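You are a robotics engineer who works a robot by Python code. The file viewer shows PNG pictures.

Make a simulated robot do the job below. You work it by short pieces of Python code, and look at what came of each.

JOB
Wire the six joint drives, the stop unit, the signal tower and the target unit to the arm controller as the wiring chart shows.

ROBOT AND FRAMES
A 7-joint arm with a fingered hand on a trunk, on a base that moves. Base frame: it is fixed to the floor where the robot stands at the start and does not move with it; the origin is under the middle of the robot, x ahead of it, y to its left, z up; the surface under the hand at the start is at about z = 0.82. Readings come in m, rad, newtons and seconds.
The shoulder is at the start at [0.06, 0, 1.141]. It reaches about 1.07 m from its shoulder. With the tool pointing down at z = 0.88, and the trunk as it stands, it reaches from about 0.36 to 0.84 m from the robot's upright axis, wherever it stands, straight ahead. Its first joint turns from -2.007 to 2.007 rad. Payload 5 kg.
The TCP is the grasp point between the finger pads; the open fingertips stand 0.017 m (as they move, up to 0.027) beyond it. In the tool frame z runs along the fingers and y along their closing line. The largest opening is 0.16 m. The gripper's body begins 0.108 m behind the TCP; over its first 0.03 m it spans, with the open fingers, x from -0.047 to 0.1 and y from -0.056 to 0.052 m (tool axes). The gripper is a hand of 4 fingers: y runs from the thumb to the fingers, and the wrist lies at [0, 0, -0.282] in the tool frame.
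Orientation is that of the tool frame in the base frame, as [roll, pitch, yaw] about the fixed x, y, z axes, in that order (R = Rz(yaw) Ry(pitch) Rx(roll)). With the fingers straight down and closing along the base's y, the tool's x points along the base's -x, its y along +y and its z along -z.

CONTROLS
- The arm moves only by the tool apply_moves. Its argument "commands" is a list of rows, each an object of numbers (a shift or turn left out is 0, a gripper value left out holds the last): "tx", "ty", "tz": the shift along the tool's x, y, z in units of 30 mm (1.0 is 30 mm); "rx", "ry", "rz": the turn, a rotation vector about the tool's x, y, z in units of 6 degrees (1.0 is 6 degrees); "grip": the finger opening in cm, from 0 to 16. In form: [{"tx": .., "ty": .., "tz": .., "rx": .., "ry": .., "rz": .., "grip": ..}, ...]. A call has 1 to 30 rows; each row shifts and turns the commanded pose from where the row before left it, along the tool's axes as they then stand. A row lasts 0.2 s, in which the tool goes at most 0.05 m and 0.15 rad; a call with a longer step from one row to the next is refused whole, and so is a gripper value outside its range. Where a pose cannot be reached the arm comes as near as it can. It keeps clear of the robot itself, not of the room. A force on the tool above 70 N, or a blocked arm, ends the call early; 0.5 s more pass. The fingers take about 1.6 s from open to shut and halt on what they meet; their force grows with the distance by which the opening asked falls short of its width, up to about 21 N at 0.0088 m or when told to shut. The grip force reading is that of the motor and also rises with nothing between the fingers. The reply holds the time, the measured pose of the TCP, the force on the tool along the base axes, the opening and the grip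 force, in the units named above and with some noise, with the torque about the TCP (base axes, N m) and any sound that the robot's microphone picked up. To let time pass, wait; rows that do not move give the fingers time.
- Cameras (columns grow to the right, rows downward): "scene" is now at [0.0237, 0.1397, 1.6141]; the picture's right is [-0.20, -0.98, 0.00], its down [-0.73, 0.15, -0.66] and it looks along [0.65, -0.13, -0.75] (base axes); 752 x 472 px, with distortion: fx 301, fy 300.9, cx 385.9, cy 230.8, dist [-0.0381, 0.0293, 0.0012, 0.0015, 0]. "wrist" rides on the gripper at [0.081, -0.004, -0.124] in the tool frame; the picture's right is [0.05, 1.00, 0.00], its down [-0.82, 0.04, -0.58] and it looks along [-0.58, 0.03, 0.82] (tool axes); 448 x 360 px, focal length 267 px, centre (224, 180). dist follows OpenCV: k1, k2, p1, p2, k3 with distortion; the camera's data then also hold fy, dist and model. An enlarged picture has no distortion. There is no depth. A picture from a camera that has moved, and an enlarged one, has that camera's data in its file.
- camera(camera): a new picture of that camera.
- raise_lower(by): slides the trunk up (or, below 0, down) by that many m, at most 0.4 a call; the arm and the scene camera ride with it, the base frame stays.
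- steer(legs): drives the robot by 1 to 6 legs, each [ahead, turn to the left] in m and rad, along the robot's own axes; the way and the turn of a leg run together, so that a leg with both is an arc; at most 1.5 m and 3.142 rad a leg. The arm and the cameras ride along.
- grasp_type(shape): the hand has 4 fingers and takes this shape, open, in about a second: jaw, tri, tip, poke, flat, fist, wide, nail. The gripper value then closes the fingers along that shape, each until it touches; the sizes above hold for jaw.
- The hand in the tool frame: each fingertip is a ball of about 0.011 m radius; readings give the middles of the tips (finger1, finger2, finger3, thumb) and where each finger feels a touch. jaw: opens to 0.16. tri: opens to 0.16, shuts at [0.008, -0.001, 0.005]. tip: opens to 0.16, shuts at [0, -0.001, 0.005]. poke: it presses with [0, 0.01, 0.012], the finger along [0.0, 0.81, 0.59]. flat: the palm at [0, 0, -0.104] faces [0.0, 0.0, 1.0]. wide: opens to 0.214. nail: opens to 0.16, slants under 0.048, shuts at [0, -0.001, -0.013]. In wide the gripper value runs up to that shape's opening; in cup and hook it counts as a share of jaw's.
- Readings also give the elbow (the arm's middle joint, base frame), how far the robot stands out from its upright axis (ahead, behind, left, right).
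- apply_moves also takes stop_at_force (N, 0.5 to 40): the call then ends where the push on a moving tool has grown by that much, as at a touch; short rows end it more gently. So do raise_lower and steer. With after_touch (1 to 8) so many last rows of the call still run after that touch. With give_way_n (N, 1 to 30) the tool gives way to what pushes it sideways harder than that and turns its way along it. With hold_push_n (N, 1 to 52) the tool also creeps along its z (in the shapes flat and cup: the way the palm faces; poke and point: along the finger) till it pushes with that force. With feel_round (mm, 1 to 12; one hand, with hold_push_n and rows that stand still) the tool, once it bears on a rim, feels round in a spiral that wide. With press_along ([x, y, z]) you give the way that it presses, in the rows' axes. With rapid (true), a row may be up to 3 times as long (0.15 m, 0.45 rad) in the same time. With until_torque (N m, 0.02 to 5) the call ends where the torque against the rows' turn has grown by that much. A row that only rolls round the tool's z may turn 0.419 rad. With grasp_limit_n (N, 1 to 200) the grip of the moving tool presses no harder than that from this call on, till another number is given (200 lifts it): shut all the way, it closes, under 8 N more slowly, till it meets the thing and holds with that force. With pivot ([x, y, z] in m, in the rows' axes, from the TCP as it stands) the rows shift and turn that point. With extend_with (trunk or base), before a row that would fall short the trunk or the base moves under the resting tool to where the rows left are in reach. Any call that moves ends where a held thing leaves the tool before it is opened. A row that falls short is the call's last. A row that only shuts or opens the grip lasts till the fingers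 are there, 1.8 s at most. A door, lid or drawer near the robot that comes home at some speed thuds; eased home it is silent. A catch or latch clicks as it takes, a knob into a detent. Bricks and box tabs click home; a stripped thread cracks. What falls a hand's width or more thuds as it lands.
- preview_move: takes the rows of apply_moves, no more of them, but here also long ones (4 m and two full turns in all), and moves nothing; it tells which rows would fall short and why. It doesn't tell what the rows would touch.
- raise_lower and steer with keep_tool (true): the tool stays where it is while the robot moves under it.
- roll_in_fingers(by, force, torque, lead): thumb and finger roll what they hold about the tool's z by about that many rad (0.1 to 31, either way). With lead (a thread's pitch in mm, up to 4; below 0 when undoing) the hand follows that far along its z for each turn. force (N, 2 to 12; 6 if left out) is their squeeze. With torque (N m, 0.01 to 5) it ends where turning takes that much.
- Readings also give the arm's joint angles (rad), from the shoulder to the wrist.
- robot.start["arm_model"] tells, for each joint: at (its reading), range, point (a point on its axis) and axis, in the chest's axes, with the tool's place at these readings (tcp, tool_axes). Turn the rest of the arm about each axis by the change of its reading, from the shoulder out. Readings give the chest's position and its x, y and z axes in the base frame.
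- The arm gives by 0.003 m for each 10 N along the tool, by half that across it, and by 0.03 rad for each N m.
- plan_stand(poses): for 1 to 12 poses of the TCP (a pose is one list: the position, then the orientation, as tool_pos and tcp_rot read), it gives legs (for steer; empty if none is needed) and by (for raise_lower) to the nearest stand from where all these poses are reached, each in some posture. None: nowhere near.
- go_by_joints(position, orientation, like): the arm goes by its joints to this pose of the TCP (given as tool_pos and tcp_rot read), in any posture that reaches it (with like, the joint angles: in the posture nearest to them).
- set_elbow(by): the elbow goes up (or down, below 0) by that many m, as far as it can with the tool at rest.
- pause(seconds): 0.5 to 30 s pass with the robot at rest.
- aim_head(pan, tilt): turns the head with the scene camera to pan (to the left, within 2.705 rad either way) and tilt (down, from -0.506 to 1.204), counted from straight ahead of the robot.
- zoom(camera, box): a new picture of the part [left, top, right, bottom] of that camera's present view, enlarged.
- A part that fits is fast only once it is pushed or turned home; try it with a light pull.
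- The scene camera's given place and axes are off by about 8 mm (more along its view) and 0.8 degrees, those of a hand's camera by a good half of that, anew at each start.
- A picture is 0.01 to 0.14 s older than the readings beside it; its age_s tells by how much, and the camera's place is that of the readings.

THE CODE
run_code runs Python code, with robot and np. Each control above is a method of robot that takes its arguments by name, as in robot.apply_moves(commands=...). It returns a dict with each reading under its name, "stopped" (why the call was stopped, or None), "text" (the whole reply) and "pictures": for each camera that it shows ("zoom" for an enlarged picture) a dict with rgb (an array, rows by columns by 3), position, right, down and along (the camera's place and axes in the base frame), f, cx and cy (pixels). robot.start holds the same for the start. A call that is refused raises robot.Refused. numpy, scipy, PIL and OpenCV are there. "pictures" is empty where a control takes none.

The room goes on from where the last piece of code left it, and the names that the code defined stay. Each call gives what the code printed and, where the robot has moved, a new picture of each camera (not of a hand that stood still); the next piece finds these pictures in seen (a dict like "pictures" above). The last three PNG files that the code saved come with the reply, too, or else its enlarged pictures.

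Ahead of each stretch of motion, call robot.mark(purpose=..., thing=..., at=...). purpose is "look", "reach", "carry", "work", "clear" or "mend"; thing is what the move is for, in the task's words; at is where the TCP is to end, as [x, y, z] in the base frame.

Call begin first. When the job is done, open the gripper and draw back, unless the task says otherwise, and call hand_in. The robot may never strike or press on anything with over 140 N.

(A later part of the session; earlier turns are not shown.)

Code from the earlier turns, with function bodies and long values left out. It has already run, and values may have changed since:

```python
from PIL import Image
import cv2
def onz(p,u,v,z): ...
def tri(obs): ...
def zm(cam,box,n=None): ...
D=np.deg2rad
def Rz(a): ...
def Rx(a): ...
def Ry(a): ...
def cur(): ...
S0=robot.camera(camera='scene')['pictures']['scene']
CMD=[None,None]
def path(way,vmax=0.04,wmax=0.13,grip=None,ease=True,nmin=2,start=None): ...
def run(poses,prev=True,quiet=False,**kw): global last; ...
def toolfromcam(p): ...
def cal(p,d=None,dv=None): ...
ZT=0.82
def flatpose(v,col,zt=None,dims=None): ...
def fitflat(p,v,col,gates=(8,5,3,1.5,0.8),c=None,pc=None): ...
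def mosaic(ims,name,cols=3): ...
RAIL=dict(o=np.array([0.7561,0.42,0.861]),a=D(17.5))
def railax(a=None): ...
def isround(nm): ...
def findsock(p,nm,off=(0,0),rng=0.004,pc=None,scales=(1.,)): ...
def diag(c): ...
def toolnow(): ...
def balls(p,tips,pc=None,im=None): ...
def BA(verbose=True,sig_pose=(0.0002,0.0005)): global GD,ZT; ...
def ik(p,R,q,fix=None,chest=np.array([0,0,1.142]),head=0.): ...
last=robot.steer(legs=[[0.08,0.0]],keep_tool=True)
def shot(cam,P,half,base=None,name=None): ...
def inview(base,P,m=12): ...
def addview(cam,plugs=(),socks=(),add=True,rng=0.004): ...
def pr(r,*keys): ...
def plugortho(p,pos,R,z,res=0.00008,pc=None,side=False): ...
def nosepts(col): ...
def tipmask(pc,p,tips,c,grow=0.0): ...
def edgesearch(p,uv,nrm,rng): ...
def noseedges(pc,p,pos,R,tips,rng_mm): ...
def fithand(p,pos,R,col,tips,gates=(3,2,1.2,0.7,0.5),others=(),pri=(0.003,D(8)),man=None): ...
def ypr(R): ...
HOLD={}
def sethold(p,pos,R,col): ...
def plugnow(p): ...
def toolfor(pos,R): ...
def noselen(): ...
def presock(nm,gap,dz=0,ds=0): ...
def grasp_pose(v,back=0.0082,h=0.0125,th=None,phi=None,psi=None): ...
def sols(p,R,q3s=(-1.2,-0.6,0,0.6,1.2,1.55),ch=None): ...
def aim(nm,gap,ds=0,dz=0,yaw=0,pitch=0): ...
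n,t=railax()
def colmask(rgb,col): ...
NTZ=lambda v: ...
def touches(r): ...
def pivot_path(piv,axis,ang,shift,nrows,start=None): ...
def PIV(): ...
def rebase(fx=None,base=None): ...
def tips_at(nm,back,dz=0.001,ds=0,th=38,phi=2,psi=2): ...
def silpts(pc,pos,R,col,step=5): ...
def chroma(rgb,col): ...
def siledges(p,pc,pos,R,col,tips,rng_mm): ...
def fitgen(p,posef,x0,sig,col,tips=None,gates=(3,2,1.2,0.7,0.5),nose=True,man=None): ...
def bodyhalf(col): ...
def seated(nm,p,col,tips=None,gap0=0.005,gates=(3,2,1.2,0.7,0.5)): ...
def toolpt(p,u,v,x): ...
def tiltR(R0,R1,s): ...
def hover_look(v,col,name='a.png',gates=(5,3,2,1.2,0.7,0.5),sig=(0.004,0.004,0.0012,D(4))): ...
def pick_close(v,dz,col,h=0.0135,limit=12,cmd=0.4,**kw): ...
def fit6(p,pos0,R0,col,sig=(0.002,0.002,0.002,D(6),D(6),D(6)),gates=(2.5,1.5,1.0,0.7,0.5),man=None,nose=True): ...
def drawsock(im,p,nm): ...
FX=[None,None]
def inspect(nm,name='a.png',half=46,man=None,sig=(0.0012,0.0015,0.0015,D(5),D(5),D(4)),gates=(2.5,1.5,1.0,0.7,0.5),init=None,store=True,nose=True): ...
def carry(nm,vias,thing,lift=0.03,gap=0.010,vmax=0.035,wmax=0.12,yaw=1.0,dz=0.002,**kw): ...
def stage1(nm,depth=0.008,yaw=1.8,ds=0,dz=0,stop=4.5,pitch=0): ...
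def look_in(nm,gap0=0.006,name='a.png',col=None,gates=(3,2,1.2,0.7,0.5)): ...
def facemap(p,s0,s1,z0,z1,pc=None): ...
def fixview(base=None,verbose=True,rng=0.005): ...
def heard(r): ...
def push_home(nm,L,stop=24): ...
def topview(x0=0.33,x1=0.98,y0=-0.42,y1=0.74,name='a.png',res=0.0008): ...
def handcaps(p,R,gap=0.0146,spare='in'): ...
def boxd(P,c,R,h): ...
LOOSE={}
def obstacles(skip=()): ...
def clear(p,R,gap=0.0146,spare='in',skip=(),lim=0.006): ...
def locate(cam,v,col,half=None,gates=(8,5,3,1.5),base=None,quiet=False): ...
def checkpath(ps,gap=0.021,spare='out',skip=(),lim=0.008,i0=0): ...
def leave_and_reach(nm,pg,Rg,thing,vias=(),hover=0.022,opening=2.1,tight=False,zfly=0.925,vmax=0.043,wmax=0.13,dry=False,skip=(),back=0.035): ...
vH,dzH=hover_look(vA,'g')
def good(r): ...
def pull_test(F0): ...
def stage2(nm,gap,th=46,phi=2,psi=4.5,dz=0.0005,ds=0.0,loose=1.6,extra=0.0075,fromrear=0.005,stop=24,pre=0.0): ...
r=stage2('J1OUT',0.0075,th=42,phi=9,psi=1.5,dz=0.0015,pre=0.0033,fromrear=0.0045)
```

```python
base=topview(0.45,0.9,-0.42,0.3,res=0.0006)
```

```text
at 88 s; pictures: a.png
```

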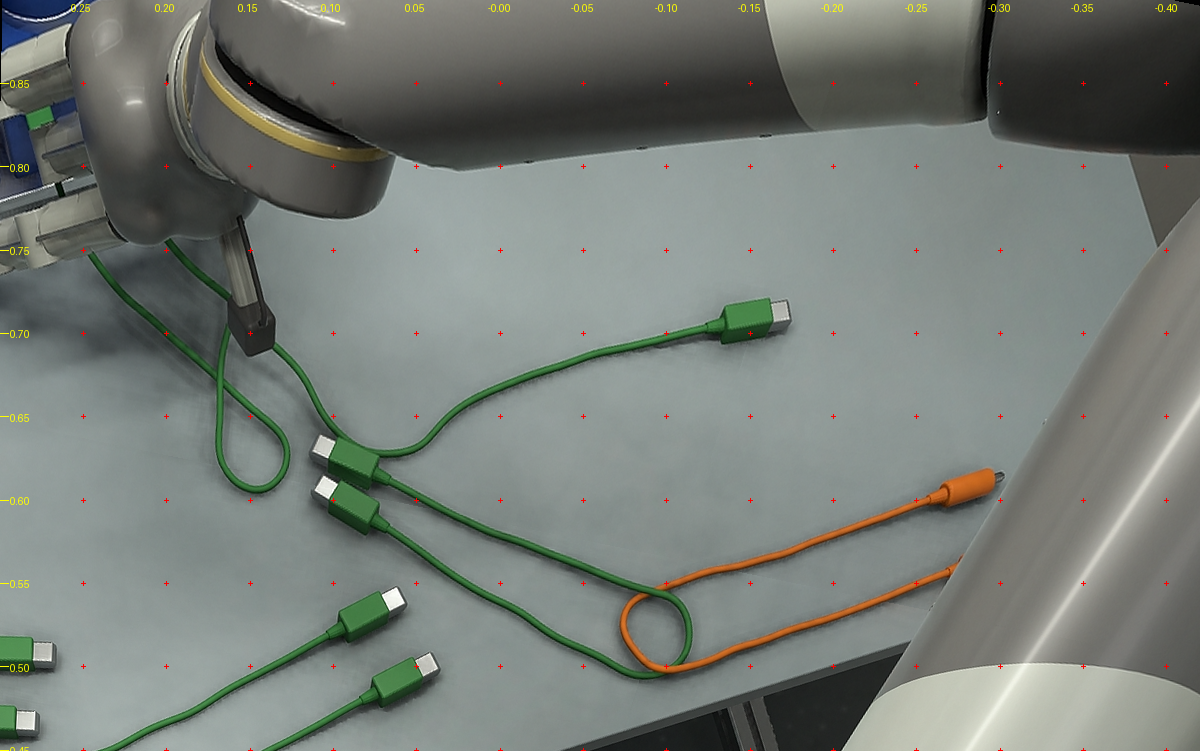

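```python
LOOSE.pop('G6b'); LOOSE.update(G5a=np.array([0.622,0.088,D(72)]),G5b=np.array([0.594,0.088,D(58)]))
vA,im,p=locate('scene',[0.708,-0.148,D(-80)],'g',base=base)
pg,Rg=grasp_pose(vA,h=0.014,back=0.009)
r=leave_and_reach('J1OUT',pg,Rg,'green lead plug',vias=[([0.71,0.05,0.935],0.5)],opening=2.2,tight=True)
vH,dzH=hover_look(vA,'g')
```

```text
scene at [ 0.705  -0.1461] yaw -80.1 rms 0.08
17 rows; near: {}
clock 93.7 | stopped None | tool_pos [0.7044, -0.1343, 0.8625] | contact_force [0.8, 1.2, 0.1] | gripper_width 0.0209 | joint angles [0.744, 1.093, 1.04, 1.902, -2.225, 1.656, 0.344]
plug [ 0.7018 -0.1493] shift mm [-3.2 -3.2] dz mm -0.6 yaw -80.6 (was -80.1) rms 0.07 sd [0.2 0.5 0.3]
at 94 s; pictures: scene, wrist, a.png
```

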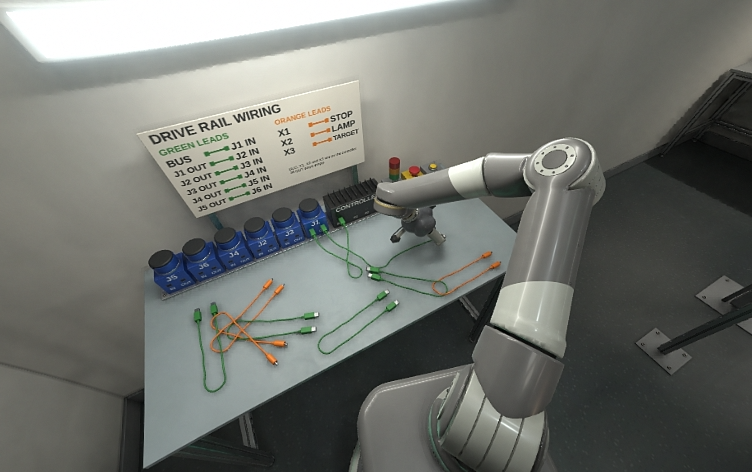

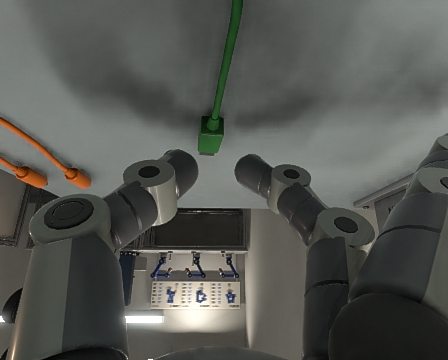

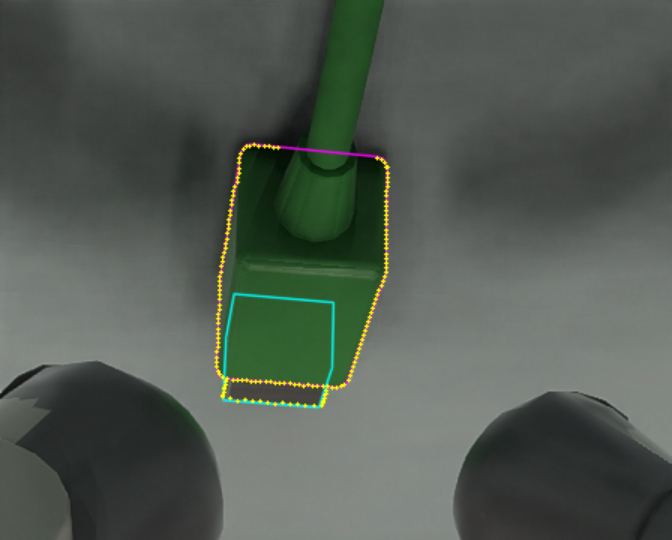

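```python
r=pick_close(vH,dzH,'g',back=0.0088)
if good(r):
    r=carry('J2IN',[([0.735,-0.05,0.97],0.3),([0.745,0.17,1.05],0.8),([0.70,0.37,0.97],1.0)],'green lead plug',vmax=0.04)
    if not r['stopped']: pH,pos,R=inspect('J2IN')
```

```text
clock: 96.0 | tool_pos: [0.7008, -0.1388, 0.8407] | tcp_rot: [3.12, 0.626, 1.834] | contact_force: [-0.6, 0.7, 4.9] | mean force: [-2.0, -0.33, 5.76] | torque: [0.07, -0.13, -0.02] | gripper_width: 0.0098 | grip_force: 12.4 | fingertips: [[0.0295, 0.114, -0.0065], [0.0003, 0.0131, 0.0063], [-0.0297, 0.1132, -0.0058], [0.0002, -0.0193, 0.0037]] | touch: [[0.0365, 0.1144, 0.001], [0.0014, 0.0055, 0.006], -, [0.0031, -0.0127, 0.0107]] | joint angles: [0.74, 1.124, 1.012, 1.899, -2.244, 1.634, 0.38] | 
fit6 shift [-0.5 -1.5  0.8] [6.3 0.7 2.6] sd [0.7 0.1 0.3] [0.7 0.3 0.3] rms 0.06
ypr [-78.   -0.6   6.4] tips in plug frame [array([-45.8, 113.2, -11.1]), array([-8.1, 15.7,  5. ]), array([  2.2, 118.8,  23.1]), array([ -7.4, -16.4,  10.2])]
clock: 101.1 | tool_pos: [0.6951, 0.426, 0.8814] | tcp_rot: [-3.025, 0.629, -2.685] | contact_force: [0.2, 0.1, 0.3] | torque: [0.02, -0.03, -0.02] | gripper_width: 0.0097 | grip_force: 5.8 | fingertips: [[0.0305, 0.0952, 0.0035], [0.0003, 0.0131, 0.0063], [-0.0298, 0.1058, 0.0004], [0.0002, -0.0193, 0.0037]] | touch: [-, [0.0005, 0.0049, 0.0071], -, [0.0013, -0.0099, 0.0066]] | joint angles: [0.023, 1.173, 1.136, 1.789, -2.304, 1.237, -0.374] | 
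fix: 19 labels 3 sockets ntz [-1.48  1.14  1.66] deg [0.05 0.01 0.03] rms [0.1  0.17] sock res [[-0.13, -0.07], [0.15, -0.18], [0.16, -0.25]]
fit6 shift [-0.5  0.6 -0.1] [ 0.6 -1.1  0.4] sd [0.7 0.1 0.3] [0.6 0.3 0.3] rms 0.06
ypr [1.4 1.4 0.6] tip-sock n,t,z [-11.46  -1.79   4.37]
tips in plug frame [array([-38.6,  93.6, -18.1]), array([-7.4, 15.2,  5.1]), array([  8.1, 110.8,  17.7]), array([ -6.8, -16.8,  10.6])] f3 to face -33.92
at 101 s; pictures: scene, wrist, a.png
```

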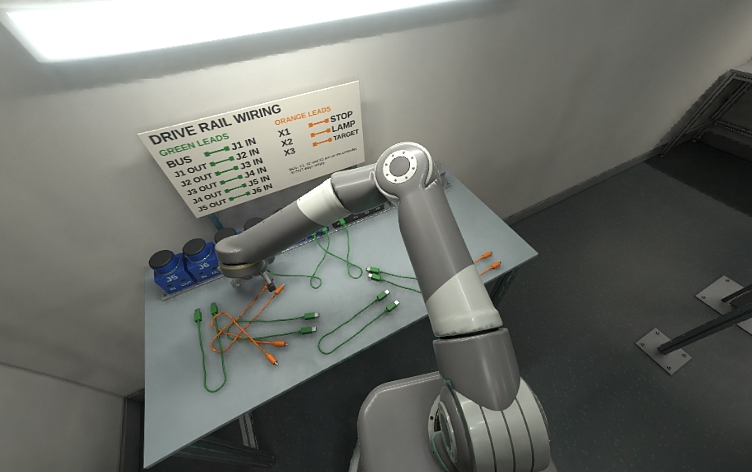

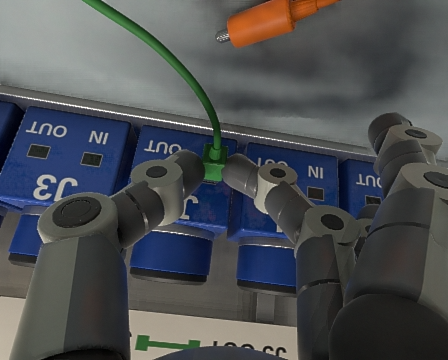

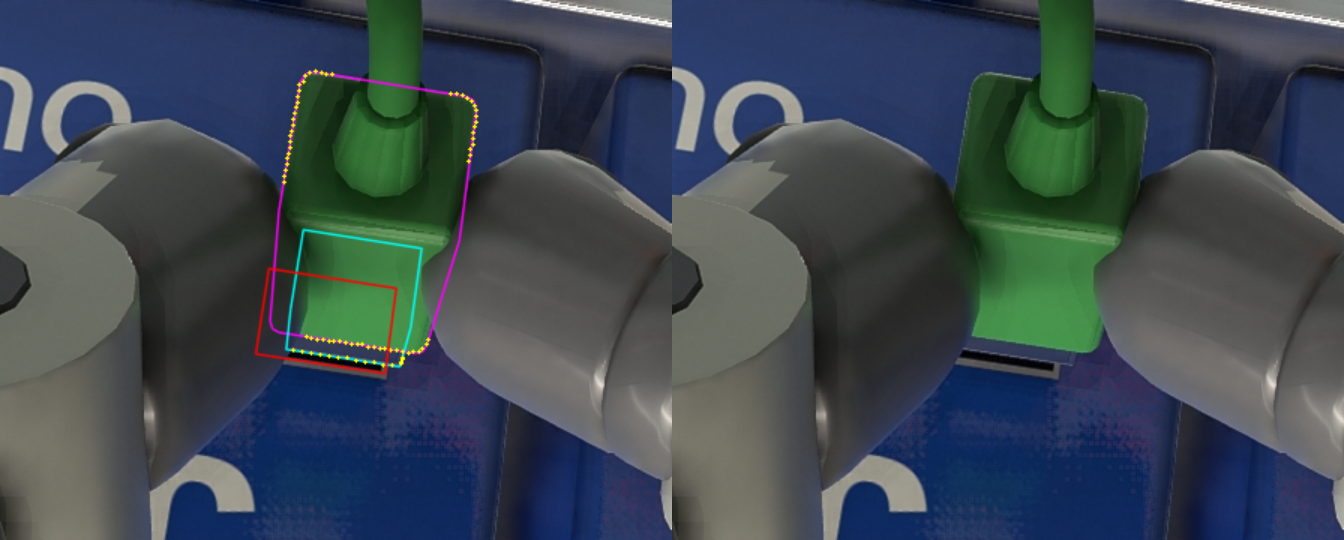

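```python
r=stage1('J2IN',depth=0.008,dz=0.0003,yaw=1.5,stop=7.5)
x,pos,R=look_in('J2IN')
```

```text
clock: 103.0 | tool_pos: [0.7121, 0.4291, 0.8782] | tcp_rot: [-3.026, 0.603, -2.686] | contact_force: [-3.7, -2.1, 1.1] | torque: [-0.01, 0.02, -0.06] | gripper_width: 0.0101 | grip_force: 12.2 | fingertips: [[0.0298, 0.0967, 0.0041], [0.0003, 0.0131, 0.0063], [-0.0308, 0.106, 0.0], [0.0007, -0.0196, 0.0033]] | touch: [-, [0.0011, 0.0056, 0.0061], -, [0.0014, -0.0097, 0.006]] | joint angles: [0.012, 1.197, 1.138, 1.712, -2.255, 1.225, -0.456] | 
fix: 21 labels 3 sockets ntz [-2.3  -0.29  2.59] deg [ 0.07 -0.04  0.03] rms [0.11 0.15] sock res [[-0.06, -0.06], [0.13, -0.2], [0.23, -0.25]]
tips to socket [array([-61.3, -94.3, -16.7]), array([-28.8, -15. ,   6.2]), array([ -15.2, -111.2,   20.2]), array([-28.1,  17.4,  11.5])]
J2IN gap mm 8.5 (sd 0.9) yaw,pitch,roll [ 0.5 -0.7  0.1] ds,dz [0. 1.] rms 0.05
by the hold: gap 7.4 tip [ 6.23 -0.73  0.91]
at 103 s; pictures: scene, wrist, a.png
```

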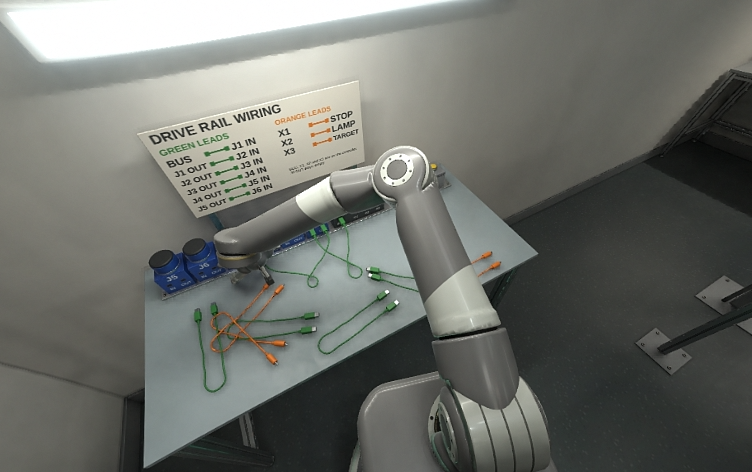

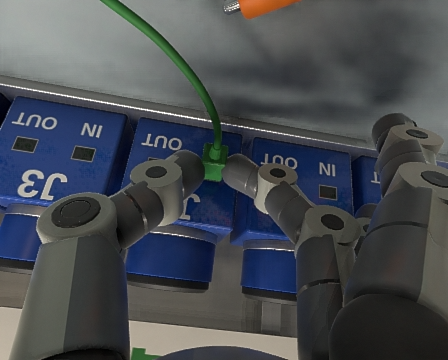

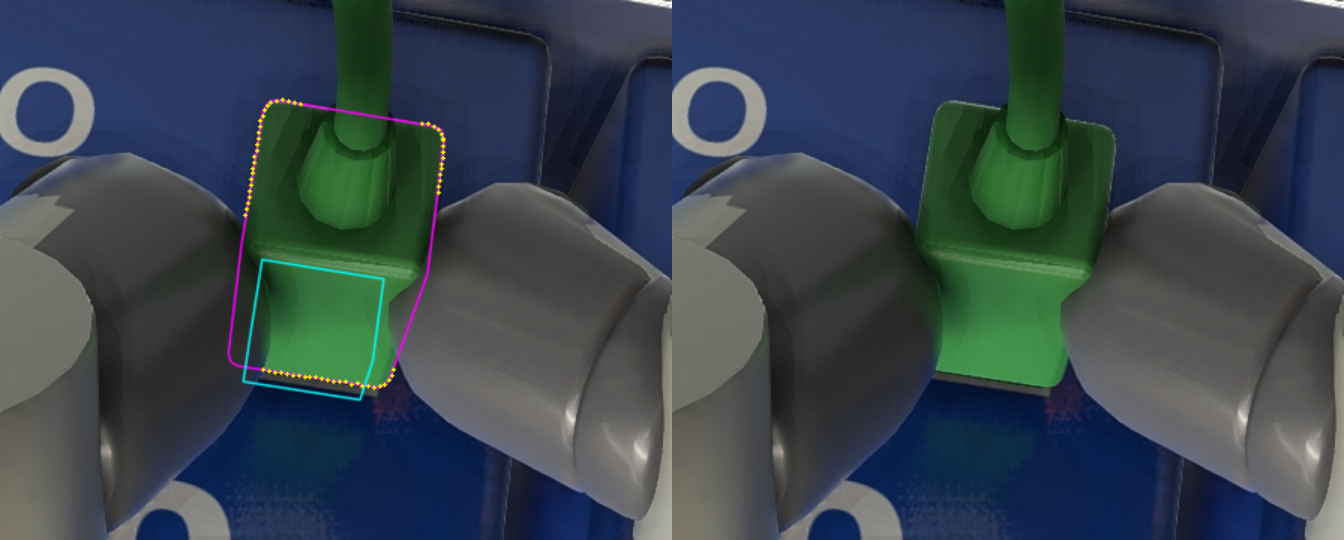

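```python
def rebase(fx=None,base=None,load=False):
    base=base or robot.camera(camera='wrist')['pictures']['wrist']
    CMD[0],CMD[1]=toolfromcam(fx(base) if fx else base)
    if load and not last['stopped']:
        F=np.array(last['contact_force']); n=railax()[0]
        if abs(F@n)>2: CMD[0]=CMD[0]-n*(F@n)/2300.
def stage2(nm,gap,th=44,phi=3,psi=4.5,dz=0.0005,ds=0.0,loose=1.6,extra=0.0075,fromrear=0.005,stop=24,pre=0.0):
    n,t=railax(); col=HOLD['col']; rebase(*FX,load=True); p0,R0=CMD[0].copy(),CMD[1].copy()
    p2,R2=tips_at(nm,gap+2*bodyhalf(col)-fromrear,dz=dz,ds=ds,th=th,phi=phi,psi=psi)
    print('near:',clear(p2,R2,0.016,'out',[nm],0.002),clear(p2+n*gap,R2,0.0105,'in',[nm],0.002))
    robot.mark(purpose='work',thing='plug into '+nm,at=[float(x) for x in p2+n*gap])
    ps=[(p0+n*pre,R0),(p0+n*pre,R0),(p0+n*pre*0.5,R0,loose)] if pre else [(p0,R0,loose)]
    ps+=path([(p2,R2)],vmax=0.005,wmax=0.08,ease=False,nmin=3,start=ps[-1][:2])+[(p2,R2),(p2,R2,0.0)]
    r=run(ps,grasp_limit_n=200,quiet=True); pr(r)
    tc=touches(r)
    if not(tc[1] and tc[3]) or r['grip_force']<15: print('GRIP?'); return r
    return push_home(nm,gap+extra,stop)
r=stage2('J2IN',0.0077)
x,pos,R=look_in('J2IN',gap0=0.001,gates=(2,1.2,0.7))
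base=topview(name='b.png')
```

```text
near: [] [('f3', 'unit2', np.float64(1.5))]
clock: 106.3 | tool_pos: [0.7127, 0.427, 0.8678] | tcp_rot: [3.094, 0.768, -2.754] | contact_force: [0.7, -0.1, 0.0] | mean force: [-0.02, -0.36, 0.15] | torque: [-0.03, -0.01, -0.02] | gripper_width: 0.0087 | grip_force: 20.7 | fingertips: [[0.0299, 0.1136, -0.006], [0.0002, 0.0139, 0.0065], [-0.0303, 0.1082, -0.0012], [-0.0002, -0.0183, 0.0033]] | touch: [-, [0.0002, 0.0076, 0.0055], -, [0.0006, -0.0072, 0.0047]] | joint angles: [0.127, 1.246, 1.138, 1.871, -2.564, 1.112, -0.154] | 
clock: 108.0 | tool_pos: [0.7184, 0.4294, 0.8686] | tcp_rot: [3.095, 0.76, -2.758] | contact_force: [-13.2, -8.0, 1.1] | torque: [-0.04, 0.05, -0.06] | gripper_width: 0.009 | grip_force: 20.7 | fingertips: [[0.0305, 0.098, 0.0018], [0.0002, 0.0139, 0.0065], [-0.0304, 0.101, 0.0018], [-0.0004, -0.0172, 0.0038]] | touch: [-, [0.0004, 0.0072, 0.0048], -, [0.0006, -0.0081, 0.0054]] | joint angles: [0.117, 1.251, 1.136, 1.836, -2.532, 1.094, -0.176] | heard: snap | 
went [ 6.16 -0.59  0.8 ] force ntz [-14.9855   3.698    1.1   ] ['heard: snap']
pull: went [-0.81  0.9   0.3 ] force ntz [ 3.0782 -1.1333  0.2   ] [2.64, 1.35, 0.01] [] None
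fix: 18 labels 2 sockets ntz [-1.71 -0.64  1.  ] deg [ 0.11  0.04 -0.05] rms [0.11 0.18] sock res [[-0.16, -0.19], [0.13, -0.4]]
tips to socket [array([-58.5, -95.4, -15.3]), array([-23.9, -14.2,  -0.6]), array([ -15.2, -102. ,   27.2]), array([-21.8,  16.9,   0.7])]
J2IN gap mm -1.3 (sd 1.5) yaw,pitch,roll [-0.2  1.2 -0.7] ds,dz [-0.2  0.1] rms 0.03
by the hold: gap 1.4 tip [12.   -0.79 -2.51]
at 109 s; pictures: scene, wrist, a.png, b.png
```

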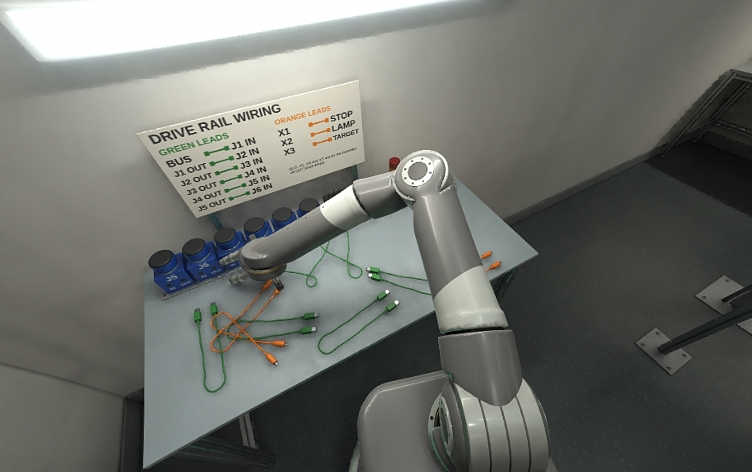

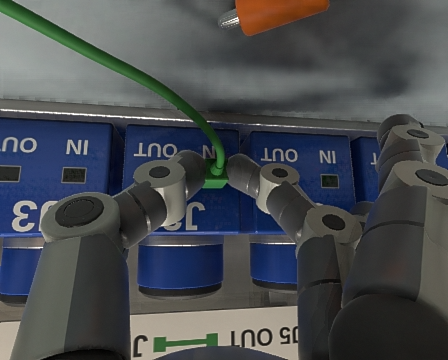

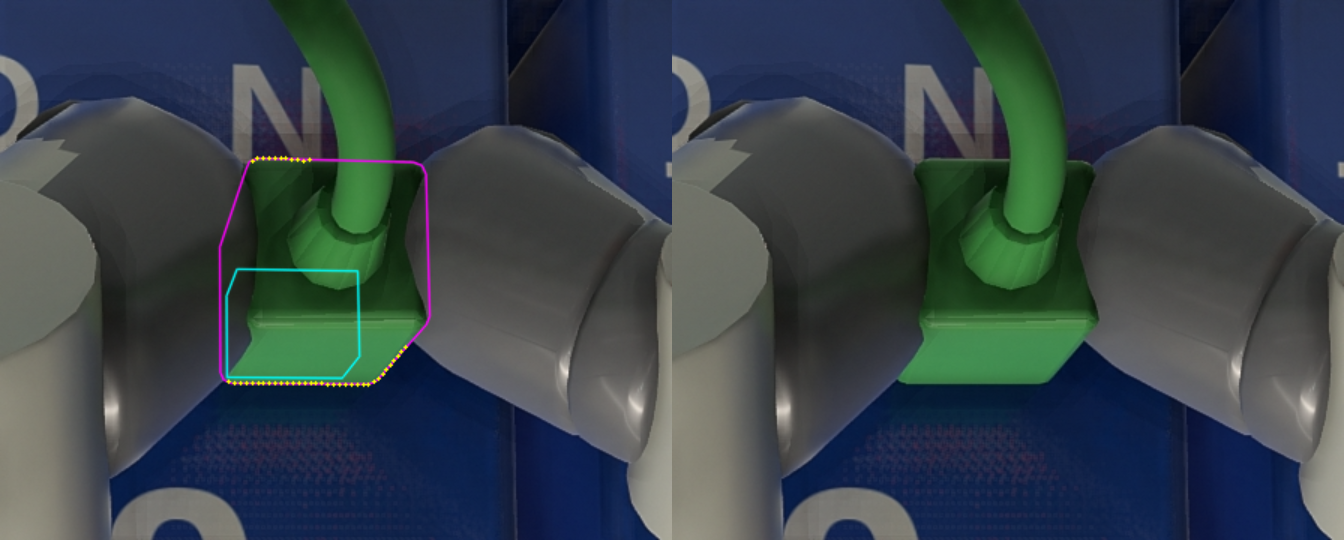

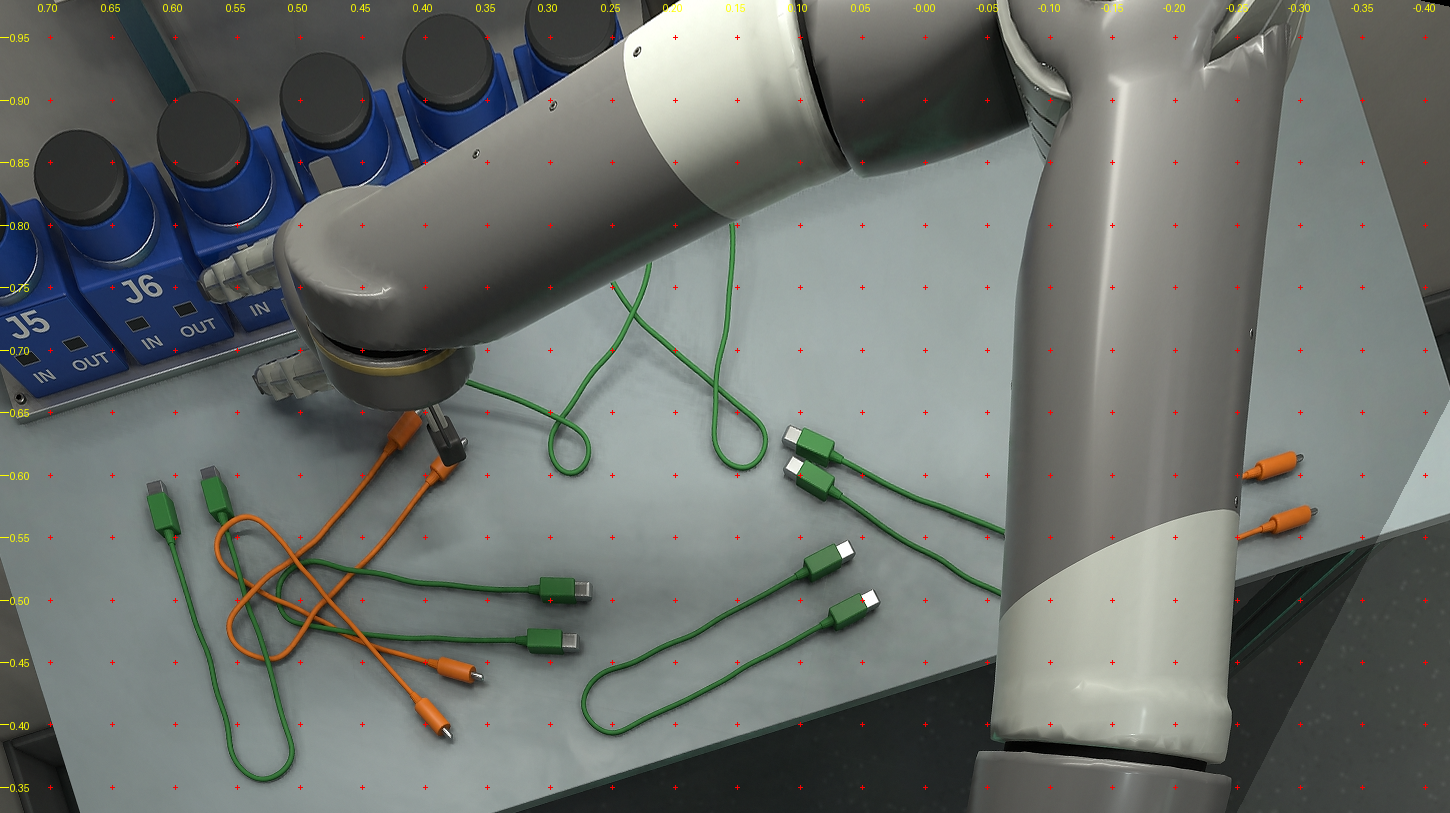

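```python
Sc=cal(S0); Sb=cal(base)
c=onz(Sc,133,377,0); print('room corner',c,NTZ(c-RAIL['o'])); c=onz(Sc,0,335,0); print(c)
c=onz(Sc,560,178,0); print('back wall foot',c,NTZ(c-RAIL['o']))
for a,b in (((35,46),(5,57)),((230,30),(225,33))):
    print(tri([(Sc,*a),(Sb,*b)]))
X,e=tri([(Sc,148,116),(Sb,135,134)]); print('chart corner',X,NTZ(X-RAIL['o']))
print('table corners',[NTZ(onz(Sb,u,v,ZT)-RAIL['o']) for u,v in((143,275),(143,468),(538,253))])
vL,im,p=locate('scene',[0.572,0.608,D(14)],'g',base=base); vR,im2,p=locate('scene',[0.583,0.567,D(14)],'g',base=base); mosaic([im,im2],'b.png')
zm('scene',[0,0,500,314],'a.png');
```

```text
room corner [0.6922 1.3443 0.    ] [ 224.9  -879.73 -867.99]
[1.086  2.1102 0.    ]
back wall foot [ 1.6716 -1.6463  0.    ] [ 267.58 2266.87 -867.99]
(array([0.8454, 0.7207, 1.4026]), [0.0028, 0.0028])
(array([1.6195, 0.5251, 1.2277]), [0.0062, 0.0062])
chart corner [0.7751 0.5696 1.2758] [  72.94 -115.65  407.83]
table corners [array([ 125.2 , -355.07,  -45.81]), array([-416.28, -351.93,  -45.81]), array([-414.48,  800.33,  -45.81])]
scene at [0.5662 0.6072] yaw 14.6 rms 0.05
scene at [0.5787 0.5644] yaw 16.0 rms 0.14
at 109 s; pictures: b.png, a.png
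```

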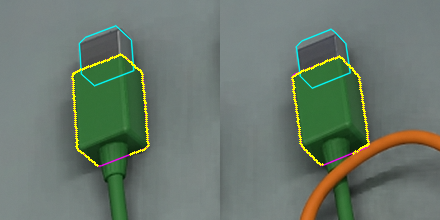

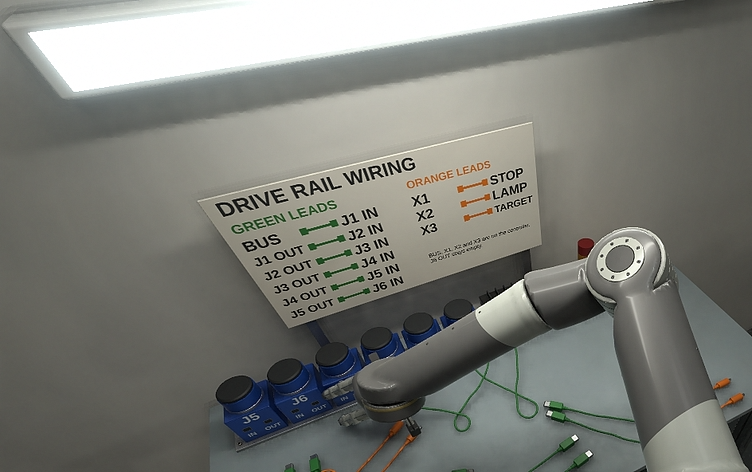

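```python
LOOSE.update(G1l=vL)
pg,Rg=grasp_pose(vR,h=0.014,back=0.0075)
r=leave_and_reach('J2IN',pg,Rg,'green lead plug',vias=[([0.61,0.50,0.92],0.7)],opening=2.1)
vH,dzH=hover_look(vR,'g')
```

```text
9 rows; near: {('finger', 'G1l'): (1.3, 9)}
clock 113.2 | stopped None | tool_pos [0.57, 0.5609, 0.8607] | contact_force [-0.2, -0.2, 0.5] | gripper_width 0.0209 | joint angles [-0.283, 1.257, 1.154, 1.712, -2.361, 1.36, -0.171]
plug [0.5848 0.5666] shift mm [6.2 2.2] dz mm -1.8 yaw 15.5 (was 16.0) rms 0.23 sd [1.  0.4 0.5]
at 113 s; pictures: scene, wrist, a.png
```

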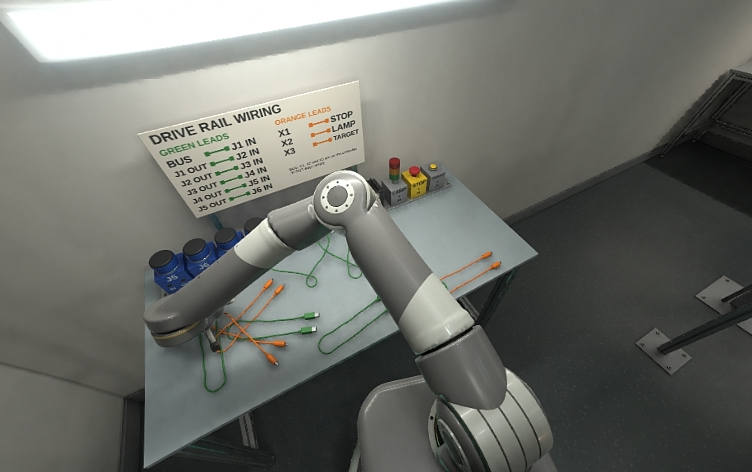

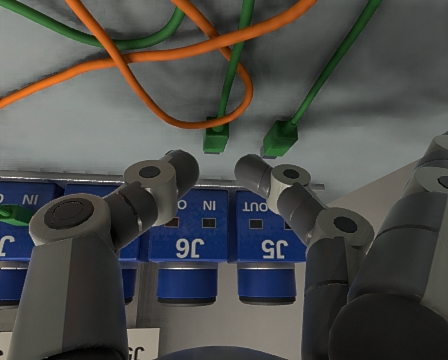

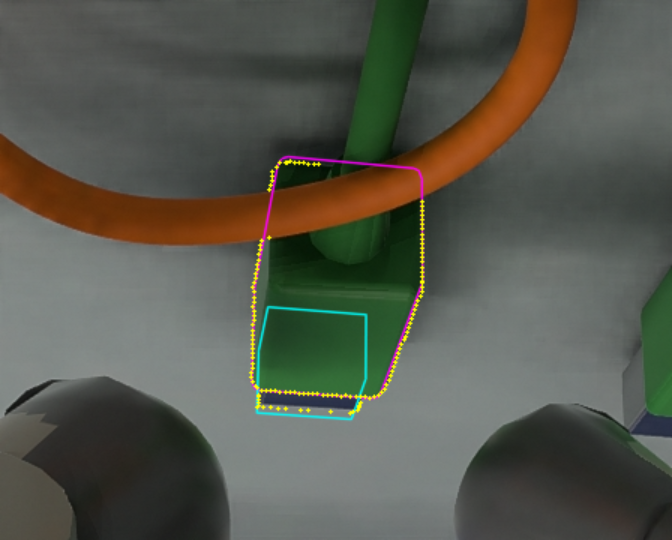

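```python
def hover_look(v,col,name='a.png',sig=(0.003,0.003,0.0012,D(1.5),D(3),D(3)),coarse=True,gates=(3,2,1.2,0.7,0.5)):
    base=robot.camera(camera='wrist')['pictures']['wrist']; P=flatpose(v,col)[0]; p=shot('wrist',P,52,base)
    v1=fitflat(p,v,col,(6,4,2.5))[0] if coarse else v
    def posef(x): return np.array([x[0],x[1],P[2]+x[2]]),Rz(x[5])@Ry(-x[4])@Rx(x[3])
    x,pos,R,im,sd,rms=fitgen(p,posef,[v1[0],v1[1],0,0,0,v[2]],sig,col,last['fingertips'],gates)
    print('plug',x[:2],'shift mm',((x[:2]-v[:2])*1000).round(1),'dz mm %.1f'%(x[2]*1000),'roll,pitch',np.degrees(x[3:5]).round(1),'yaw %.1f (was %.1f)'%(np.degrees(x[5]),np.degrees(v[2])),'rms %.2f'%rms,'sd',(sd[:3]*1000).round(1))
    Image.fromarray(cv2.resize(im,None,fx=1.5,fy=1.5)).save(name)
    return np.array([x[0],x[1],x[5]]),x[2]
fx,b_,k=fixview()
vH,dzH=hover_look(vR,'g')
```

```text
fix: 21 labels 2 sockets ntz [-3.21 -0.65  0.46] deg [-0.08 -0.05 -0.  ] rms [0.09 0.21] sock res [[0.01, -0.21], [0.1, -0.29]]
plug [0.5802 0.5646] shift mm [1.5 0.2] dz mm 1.2 roll,pitch [-0.  -4.7] yaw 16.8 (was 16.0) rms 0.06 sd [0.8 0.3 0.5]
at 113 s; pictures: a.png
```

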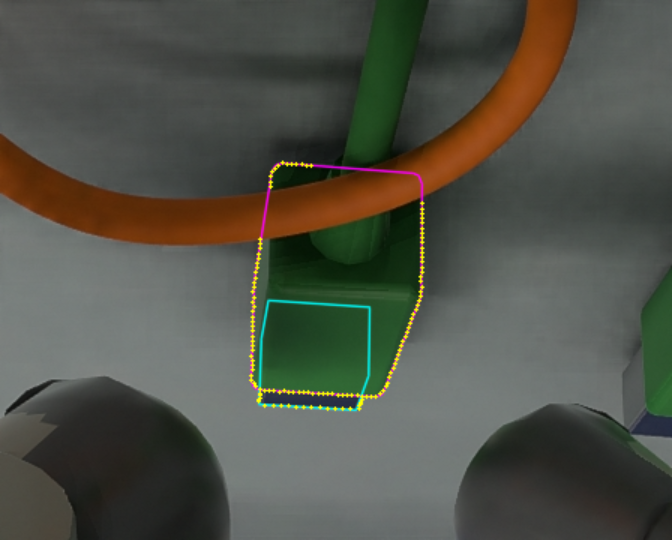

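```python
def pick_close(v,dz,col,h=0.0135,limit=12,cmd=0.4,pitch=0,**kw):
    rebase(); pg,Rg=grasp_pose(v,h=h+dz,**kw); p0=CMD[0].copy(); R0=CMD[1].copy(); up=np.array([0,0,1.]); H=p0[2]-pg[2]
    ps=[(pg+up*H*0.8+(p0-pg-up*H)*0.3,tiltR(R0,Rg,0.7)),(pg+up*H*0.45,Rg),(pg+up*H*0.15,Rg),(pg,Rg),(pg,Rg),(pg,Rg,cmd)]
    r=run(ps,grasp_limit_n=limit,quiet=True); pr(r)
    base=robot.camera(camera='wrist')['pictures']['wrist']; pT,RT=toolfromcam(base)
    pos0,R0=flatpose(v,col); pos0=pos0+[0,0,dz+0.0008]; R0=Rz(v[2]+D(2.5))@Ry(-D(pitch))@Rx(D(3))
    p=shot('wrist',pT+RT@np.array([0,0,0.01]),45,base)
    pos,R,im=fit6(p,pos0,R0,col,sig=(0.002,0.002,0.0015,D(3),D(3),D(3)))
    sethold(p,pos,R,col)
    print('ypr',ypr(R).round(1),'tips in plug frame',[(R.T@(pT+RT@np.array(t)-pos)*1000).round(1) for t in last['fingertips']])
    Image.fromarray(cv2.resize(im,None,fx=1.5,fy=1.5)).save('b.png'); return r
r=pick_close(vH,0.0,'g',back=0.008,pitch=-4)
if good(r):
    r=carry('J6IN',[],'green lead plug',lift=0.032,vmax=0.025)
    if not r['stopped']: pH,pos,R=inspect('J6IN')
```

```text
clock: 115.6 | tool_pos: [0.5704, 0.5616, 0.8392] | tcp_rot: [3.12, 0.632, -2.749] | contact_force: [0.3, 0.6, 2.8] | mean force: [0.07, -1.56, 3.96] | torque: [0.11, 0.12, 0.04] | gripper_width: 0.0108 | grip_force: 12.1 | fingertips: [[0.0299, 0.1141, -0.006], [-0.0006, 0.0138, 0.0059], [-0.0296, 0.112, -0.0037], [0.0001, -0.0193, 0.0045]] | touch: [[0.0357, 0.1137, 0.0017], [0.001, 0.0058, 0.0066], -, [0.0012, -0.0098, 0.0065]] | joint angles: [-0.291, 1.281, 1.124, 1.712, -2.396, 1.333, -0.147] | 
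fit6 shift [-1.8  0.8  0.2] [-1.9  0.8 -0.5] sd [1.1 0.1 0.4] [0.8 0.4 0.5] rms 0.13
ypr [18.8 -4.9  1. ] tips in plug frame [array([-46.9, 112.7,  -5.3]), array([-8.5, 15.1,  6. ]), array([ -0.5, 114.3,  31.9]), array([ -7.4, -18. ,   6.8])]
clock: 117.9 | tool_pos: [0.6422, 0.5897, 0.8766] | tcp_rot: [-3.126, 0.711, -2.728] | contact_force: [-0.1, -0.5, 0.3] | torque: [0.0, 0.0, 0.02] | gripper_width: 0.0109 | grip_force: 5.5 | fingertips: [[0.0293, 0.0976, 0.0027], [-0.0001, 0.0139, 0.0057], [-0.0304, 0.0969, 0.0035], [0.0001, -0.0193, 0.0045]] | touch: [-, [0.0007, 0.006, 0.0057], -, [-0.0005, -0.0088, 0.0054]] | joint angles: [-0.325, 1.279, 1.115, 1.522, -2.377, 1.288, -0.276] | 
fix: 15 labels 3 sockets ntz [-2.5  -0.1   0.99] deg [ 0.08  0.02 -0.02] rms [0.11 0.21] sock res [[0.03, -0.16], [0.13, -0.17], [0.13, -0.21]]
fit6 shift [-0.4  0.4 -0.1] [-0.  -0.8 -0.4] sd [0.7 0.1 0.2] [0.7 0.3 0.4] rms 0.05
ypr [ 0.9  0.8 -0.4] tip-sock n,t,z [-12.05   0.6    0.39]
tips in plug frame [array([-40.2,  96.3, -10.5]), array([-8.8, 15. ,  6.1]), array([ 5.9, 99.5, 27.3]), array([ -6.9, -18.2,   6.9])] f3 to face -35.4
at 118 s; pictures: scene, wrist, b.png, a.png
```

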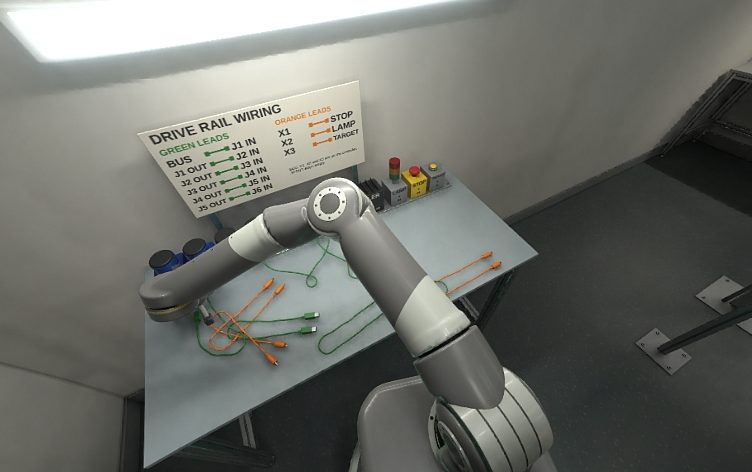

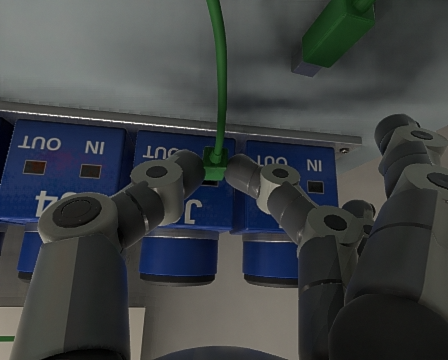

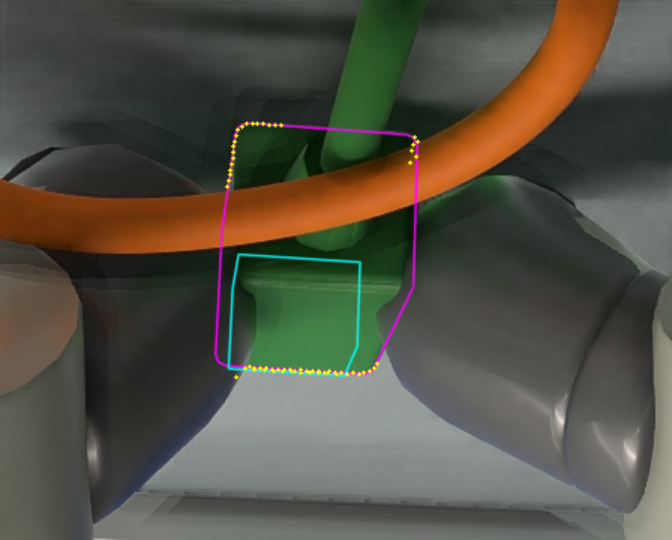

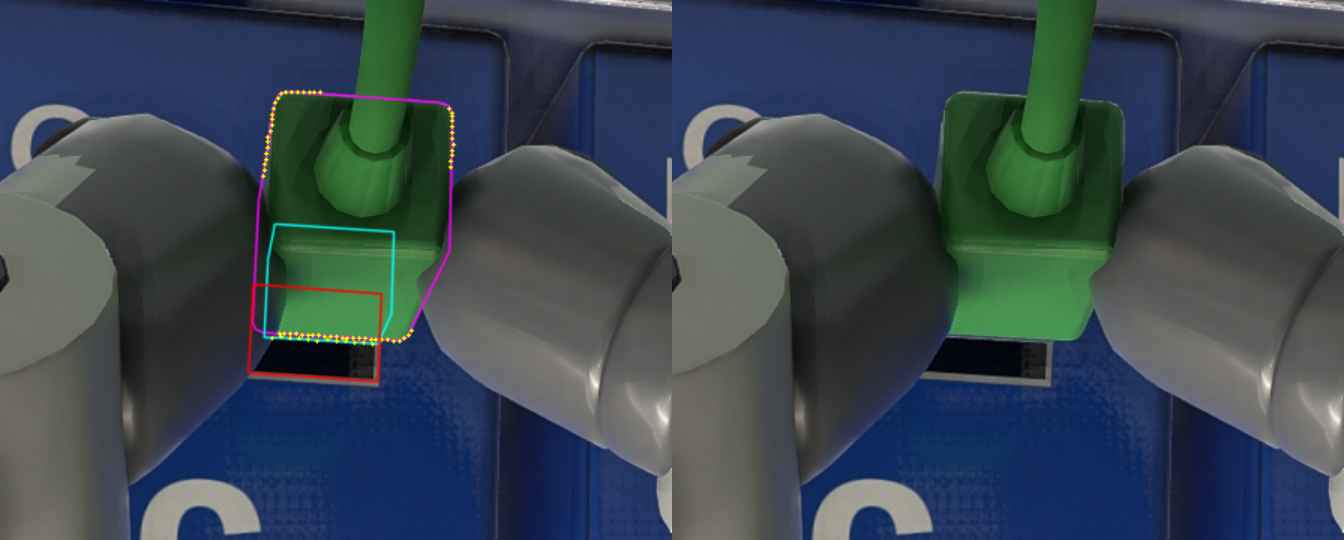

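```python
r=stage1('J6IN',depth=0.007,dz=0.0003,yaw=1.5,stop=7.5)
x,pos,R=look_in('J6IN')
```

```text
clock: 119.8 | tool_pos: [0.6606, 0.5949, 0.8771] | tcp_rot: [-3.137, 0.697, -2.725] | contact_force: [-3.0, -0.1, 0.2] | torque: [-0.05, 0.04, 0.03] | gripper_width: 0.0106 | grip_force: 11.9 | fingertips: [[0.0303, 0.095, 0.0037], [0.0001, 0.0142, 0.0062], [-0.0301, 0.0958, 0.0046], [0.0001, -0.0193, 0.0045]] | touch: [-, [0.0011, 0.0071, 0.006], -, [-0.0005, -0.0093, 0.0043]] | joint angles: [-0.325, 1.295, 1.121, 1.459, -2.335, 1.248, -0.33] | 
fix: 21 labels 2 sockets ntz [-3.97  0.69  0.64] deg [ 0.2   0.04 -0.14] rms [0.1  0.19] sock res [[-0.0, -0.17], [0.16, -0.22]]
tips to socket [array([-64.3, -92.4, -10.6]), array([-31. , -14.8,   7.1]), array([-18. , -98.4,  27.7]), array([-28.4,  18.6,   8.4])]
J6IN gap mm 8.6 (sd 1.1) yaw,pitch,roll [ 0.3 -1.5 -1.3] ds,dz [0.2 0.7] rms 0.07
by the hold: gap 8.2 tip [ 5.37 -0.46  1.53]
at 120 s; pictures: scene, wrist, a.png
```

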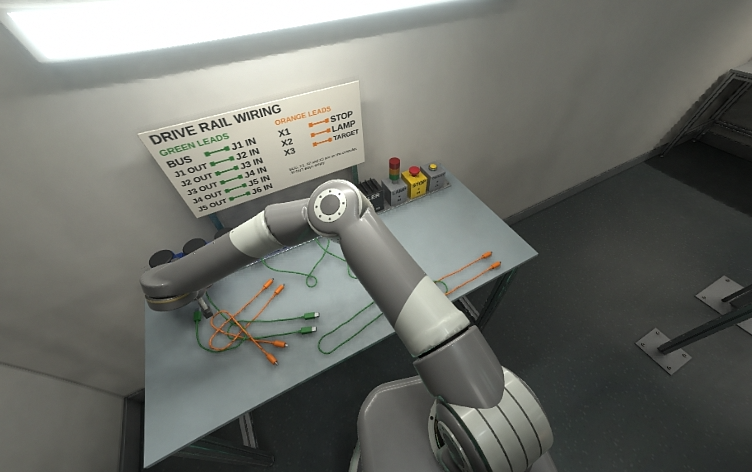

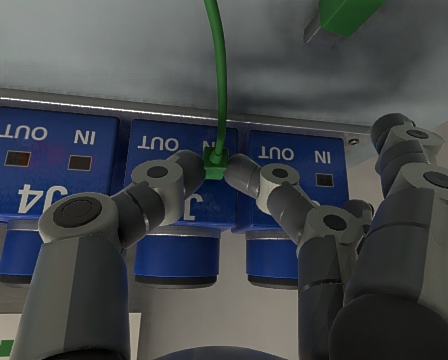

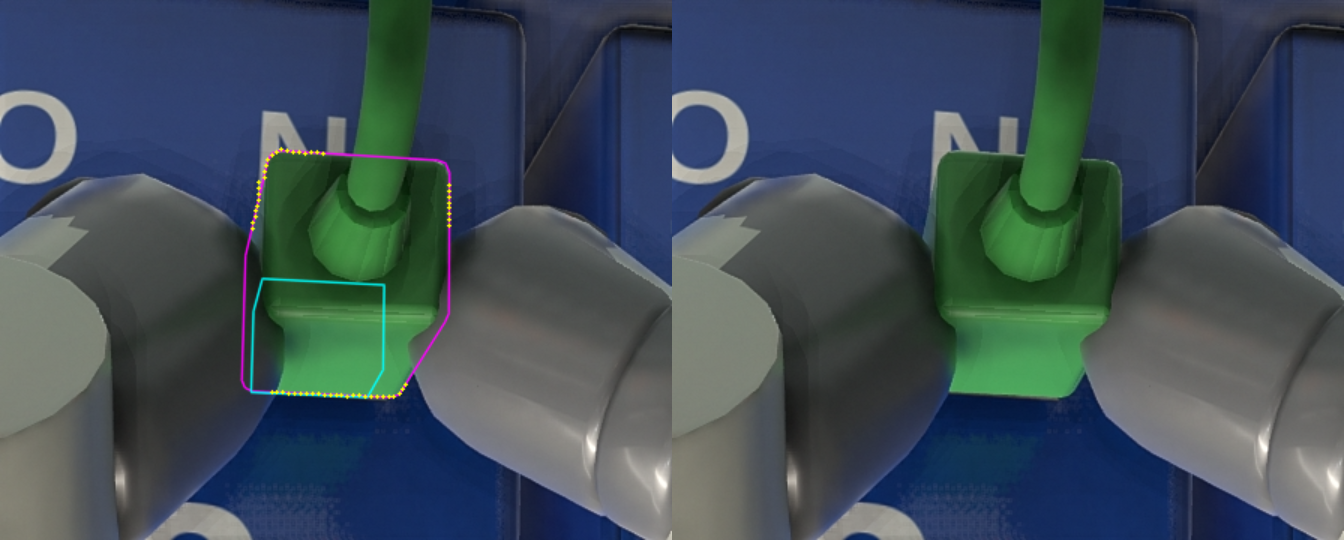

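```python
rebase(*FX,load=True); p0,R0=CMD[0].copy(),CMD[1].copy(); rS=cur()[0]
ps=pivot_path(PIV(),np.array([0,0,1.]),D(1.3),n*0.0142+[0,0,-0.0012],5); ps.append(ps[-1])
r=run(ps,stop_at_force=22,grasp_limit_n=200,quiet=True)
if not r['stopped']: pr(r)
F=NTZ(np.array(r['contact_force']))/1000; print('went',NTZ(cur()[0]-rS),F)
if heard(r): r=pull_test(F[0])
x,pos,R=look_in('J6IN',gap0=0.002,gates=(2,1.2,0.7))
```

```text
clock: 121.5 | tool_pos: [0.6687, 0.599, 0.8772] | tcp_rot: [3.139, 0.696, -2.711] | contact_force: [-14.1, -7.2, 1.2] | torque: [-0.05, 0.05, -0.1] | gripper_width: 0.0112 | grip_force: 17.4 | fingertips: [[0.0301, 0.096, 0.0034], [0.0001, 0.0142, 0.0062], [-0.0296, 0.0956, 0.0049], [0.0005, -0.0187, 0.003]] | touch: [-, [0.0012, 0.0066, 0.0048], -, [-0.0006, -0.0076, 0.0049]] | joint angles: [-0.314, 1.309, 1.136, 1.433, -2.323, 1.225, -0.372] | heard: snap | 
went [ 8.95 -1.5   0.1 ] [-15.6059   2.6659   1.2   ]
pull: went [-1.26  2.02 -0.4 ] force ntz [ 2.1775 -1.9387 -0.2   ] [1.76, 2.19, 0.6] [] None
fix: 20 labels 2 sockets ntz [-3.27 -0.73  0.98] deg [0.21 0.01 0.01] rms [0.09 0.2 ] sock res [[0.02, -0.24], [0.11, -0.13]]
tips to socket [array([-57.7, -90.3, -12.6]), array([-23.8, -14. ,   5.6]), array([-12.7, -97.5,  26.1]), array([-20.8,  18.3,   7. ])]
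J6IN gap mm 1.2 (sd 1.0) yaw,pitch,roll [ 1.4  0.4 -1.2] ds,dz [0.3 0.5] rms 0.06
by the hold: gap 0.8 tip [12.83 -0.38  0.1 ]
at 123 s; pictures: scene, wrist, a.png
```

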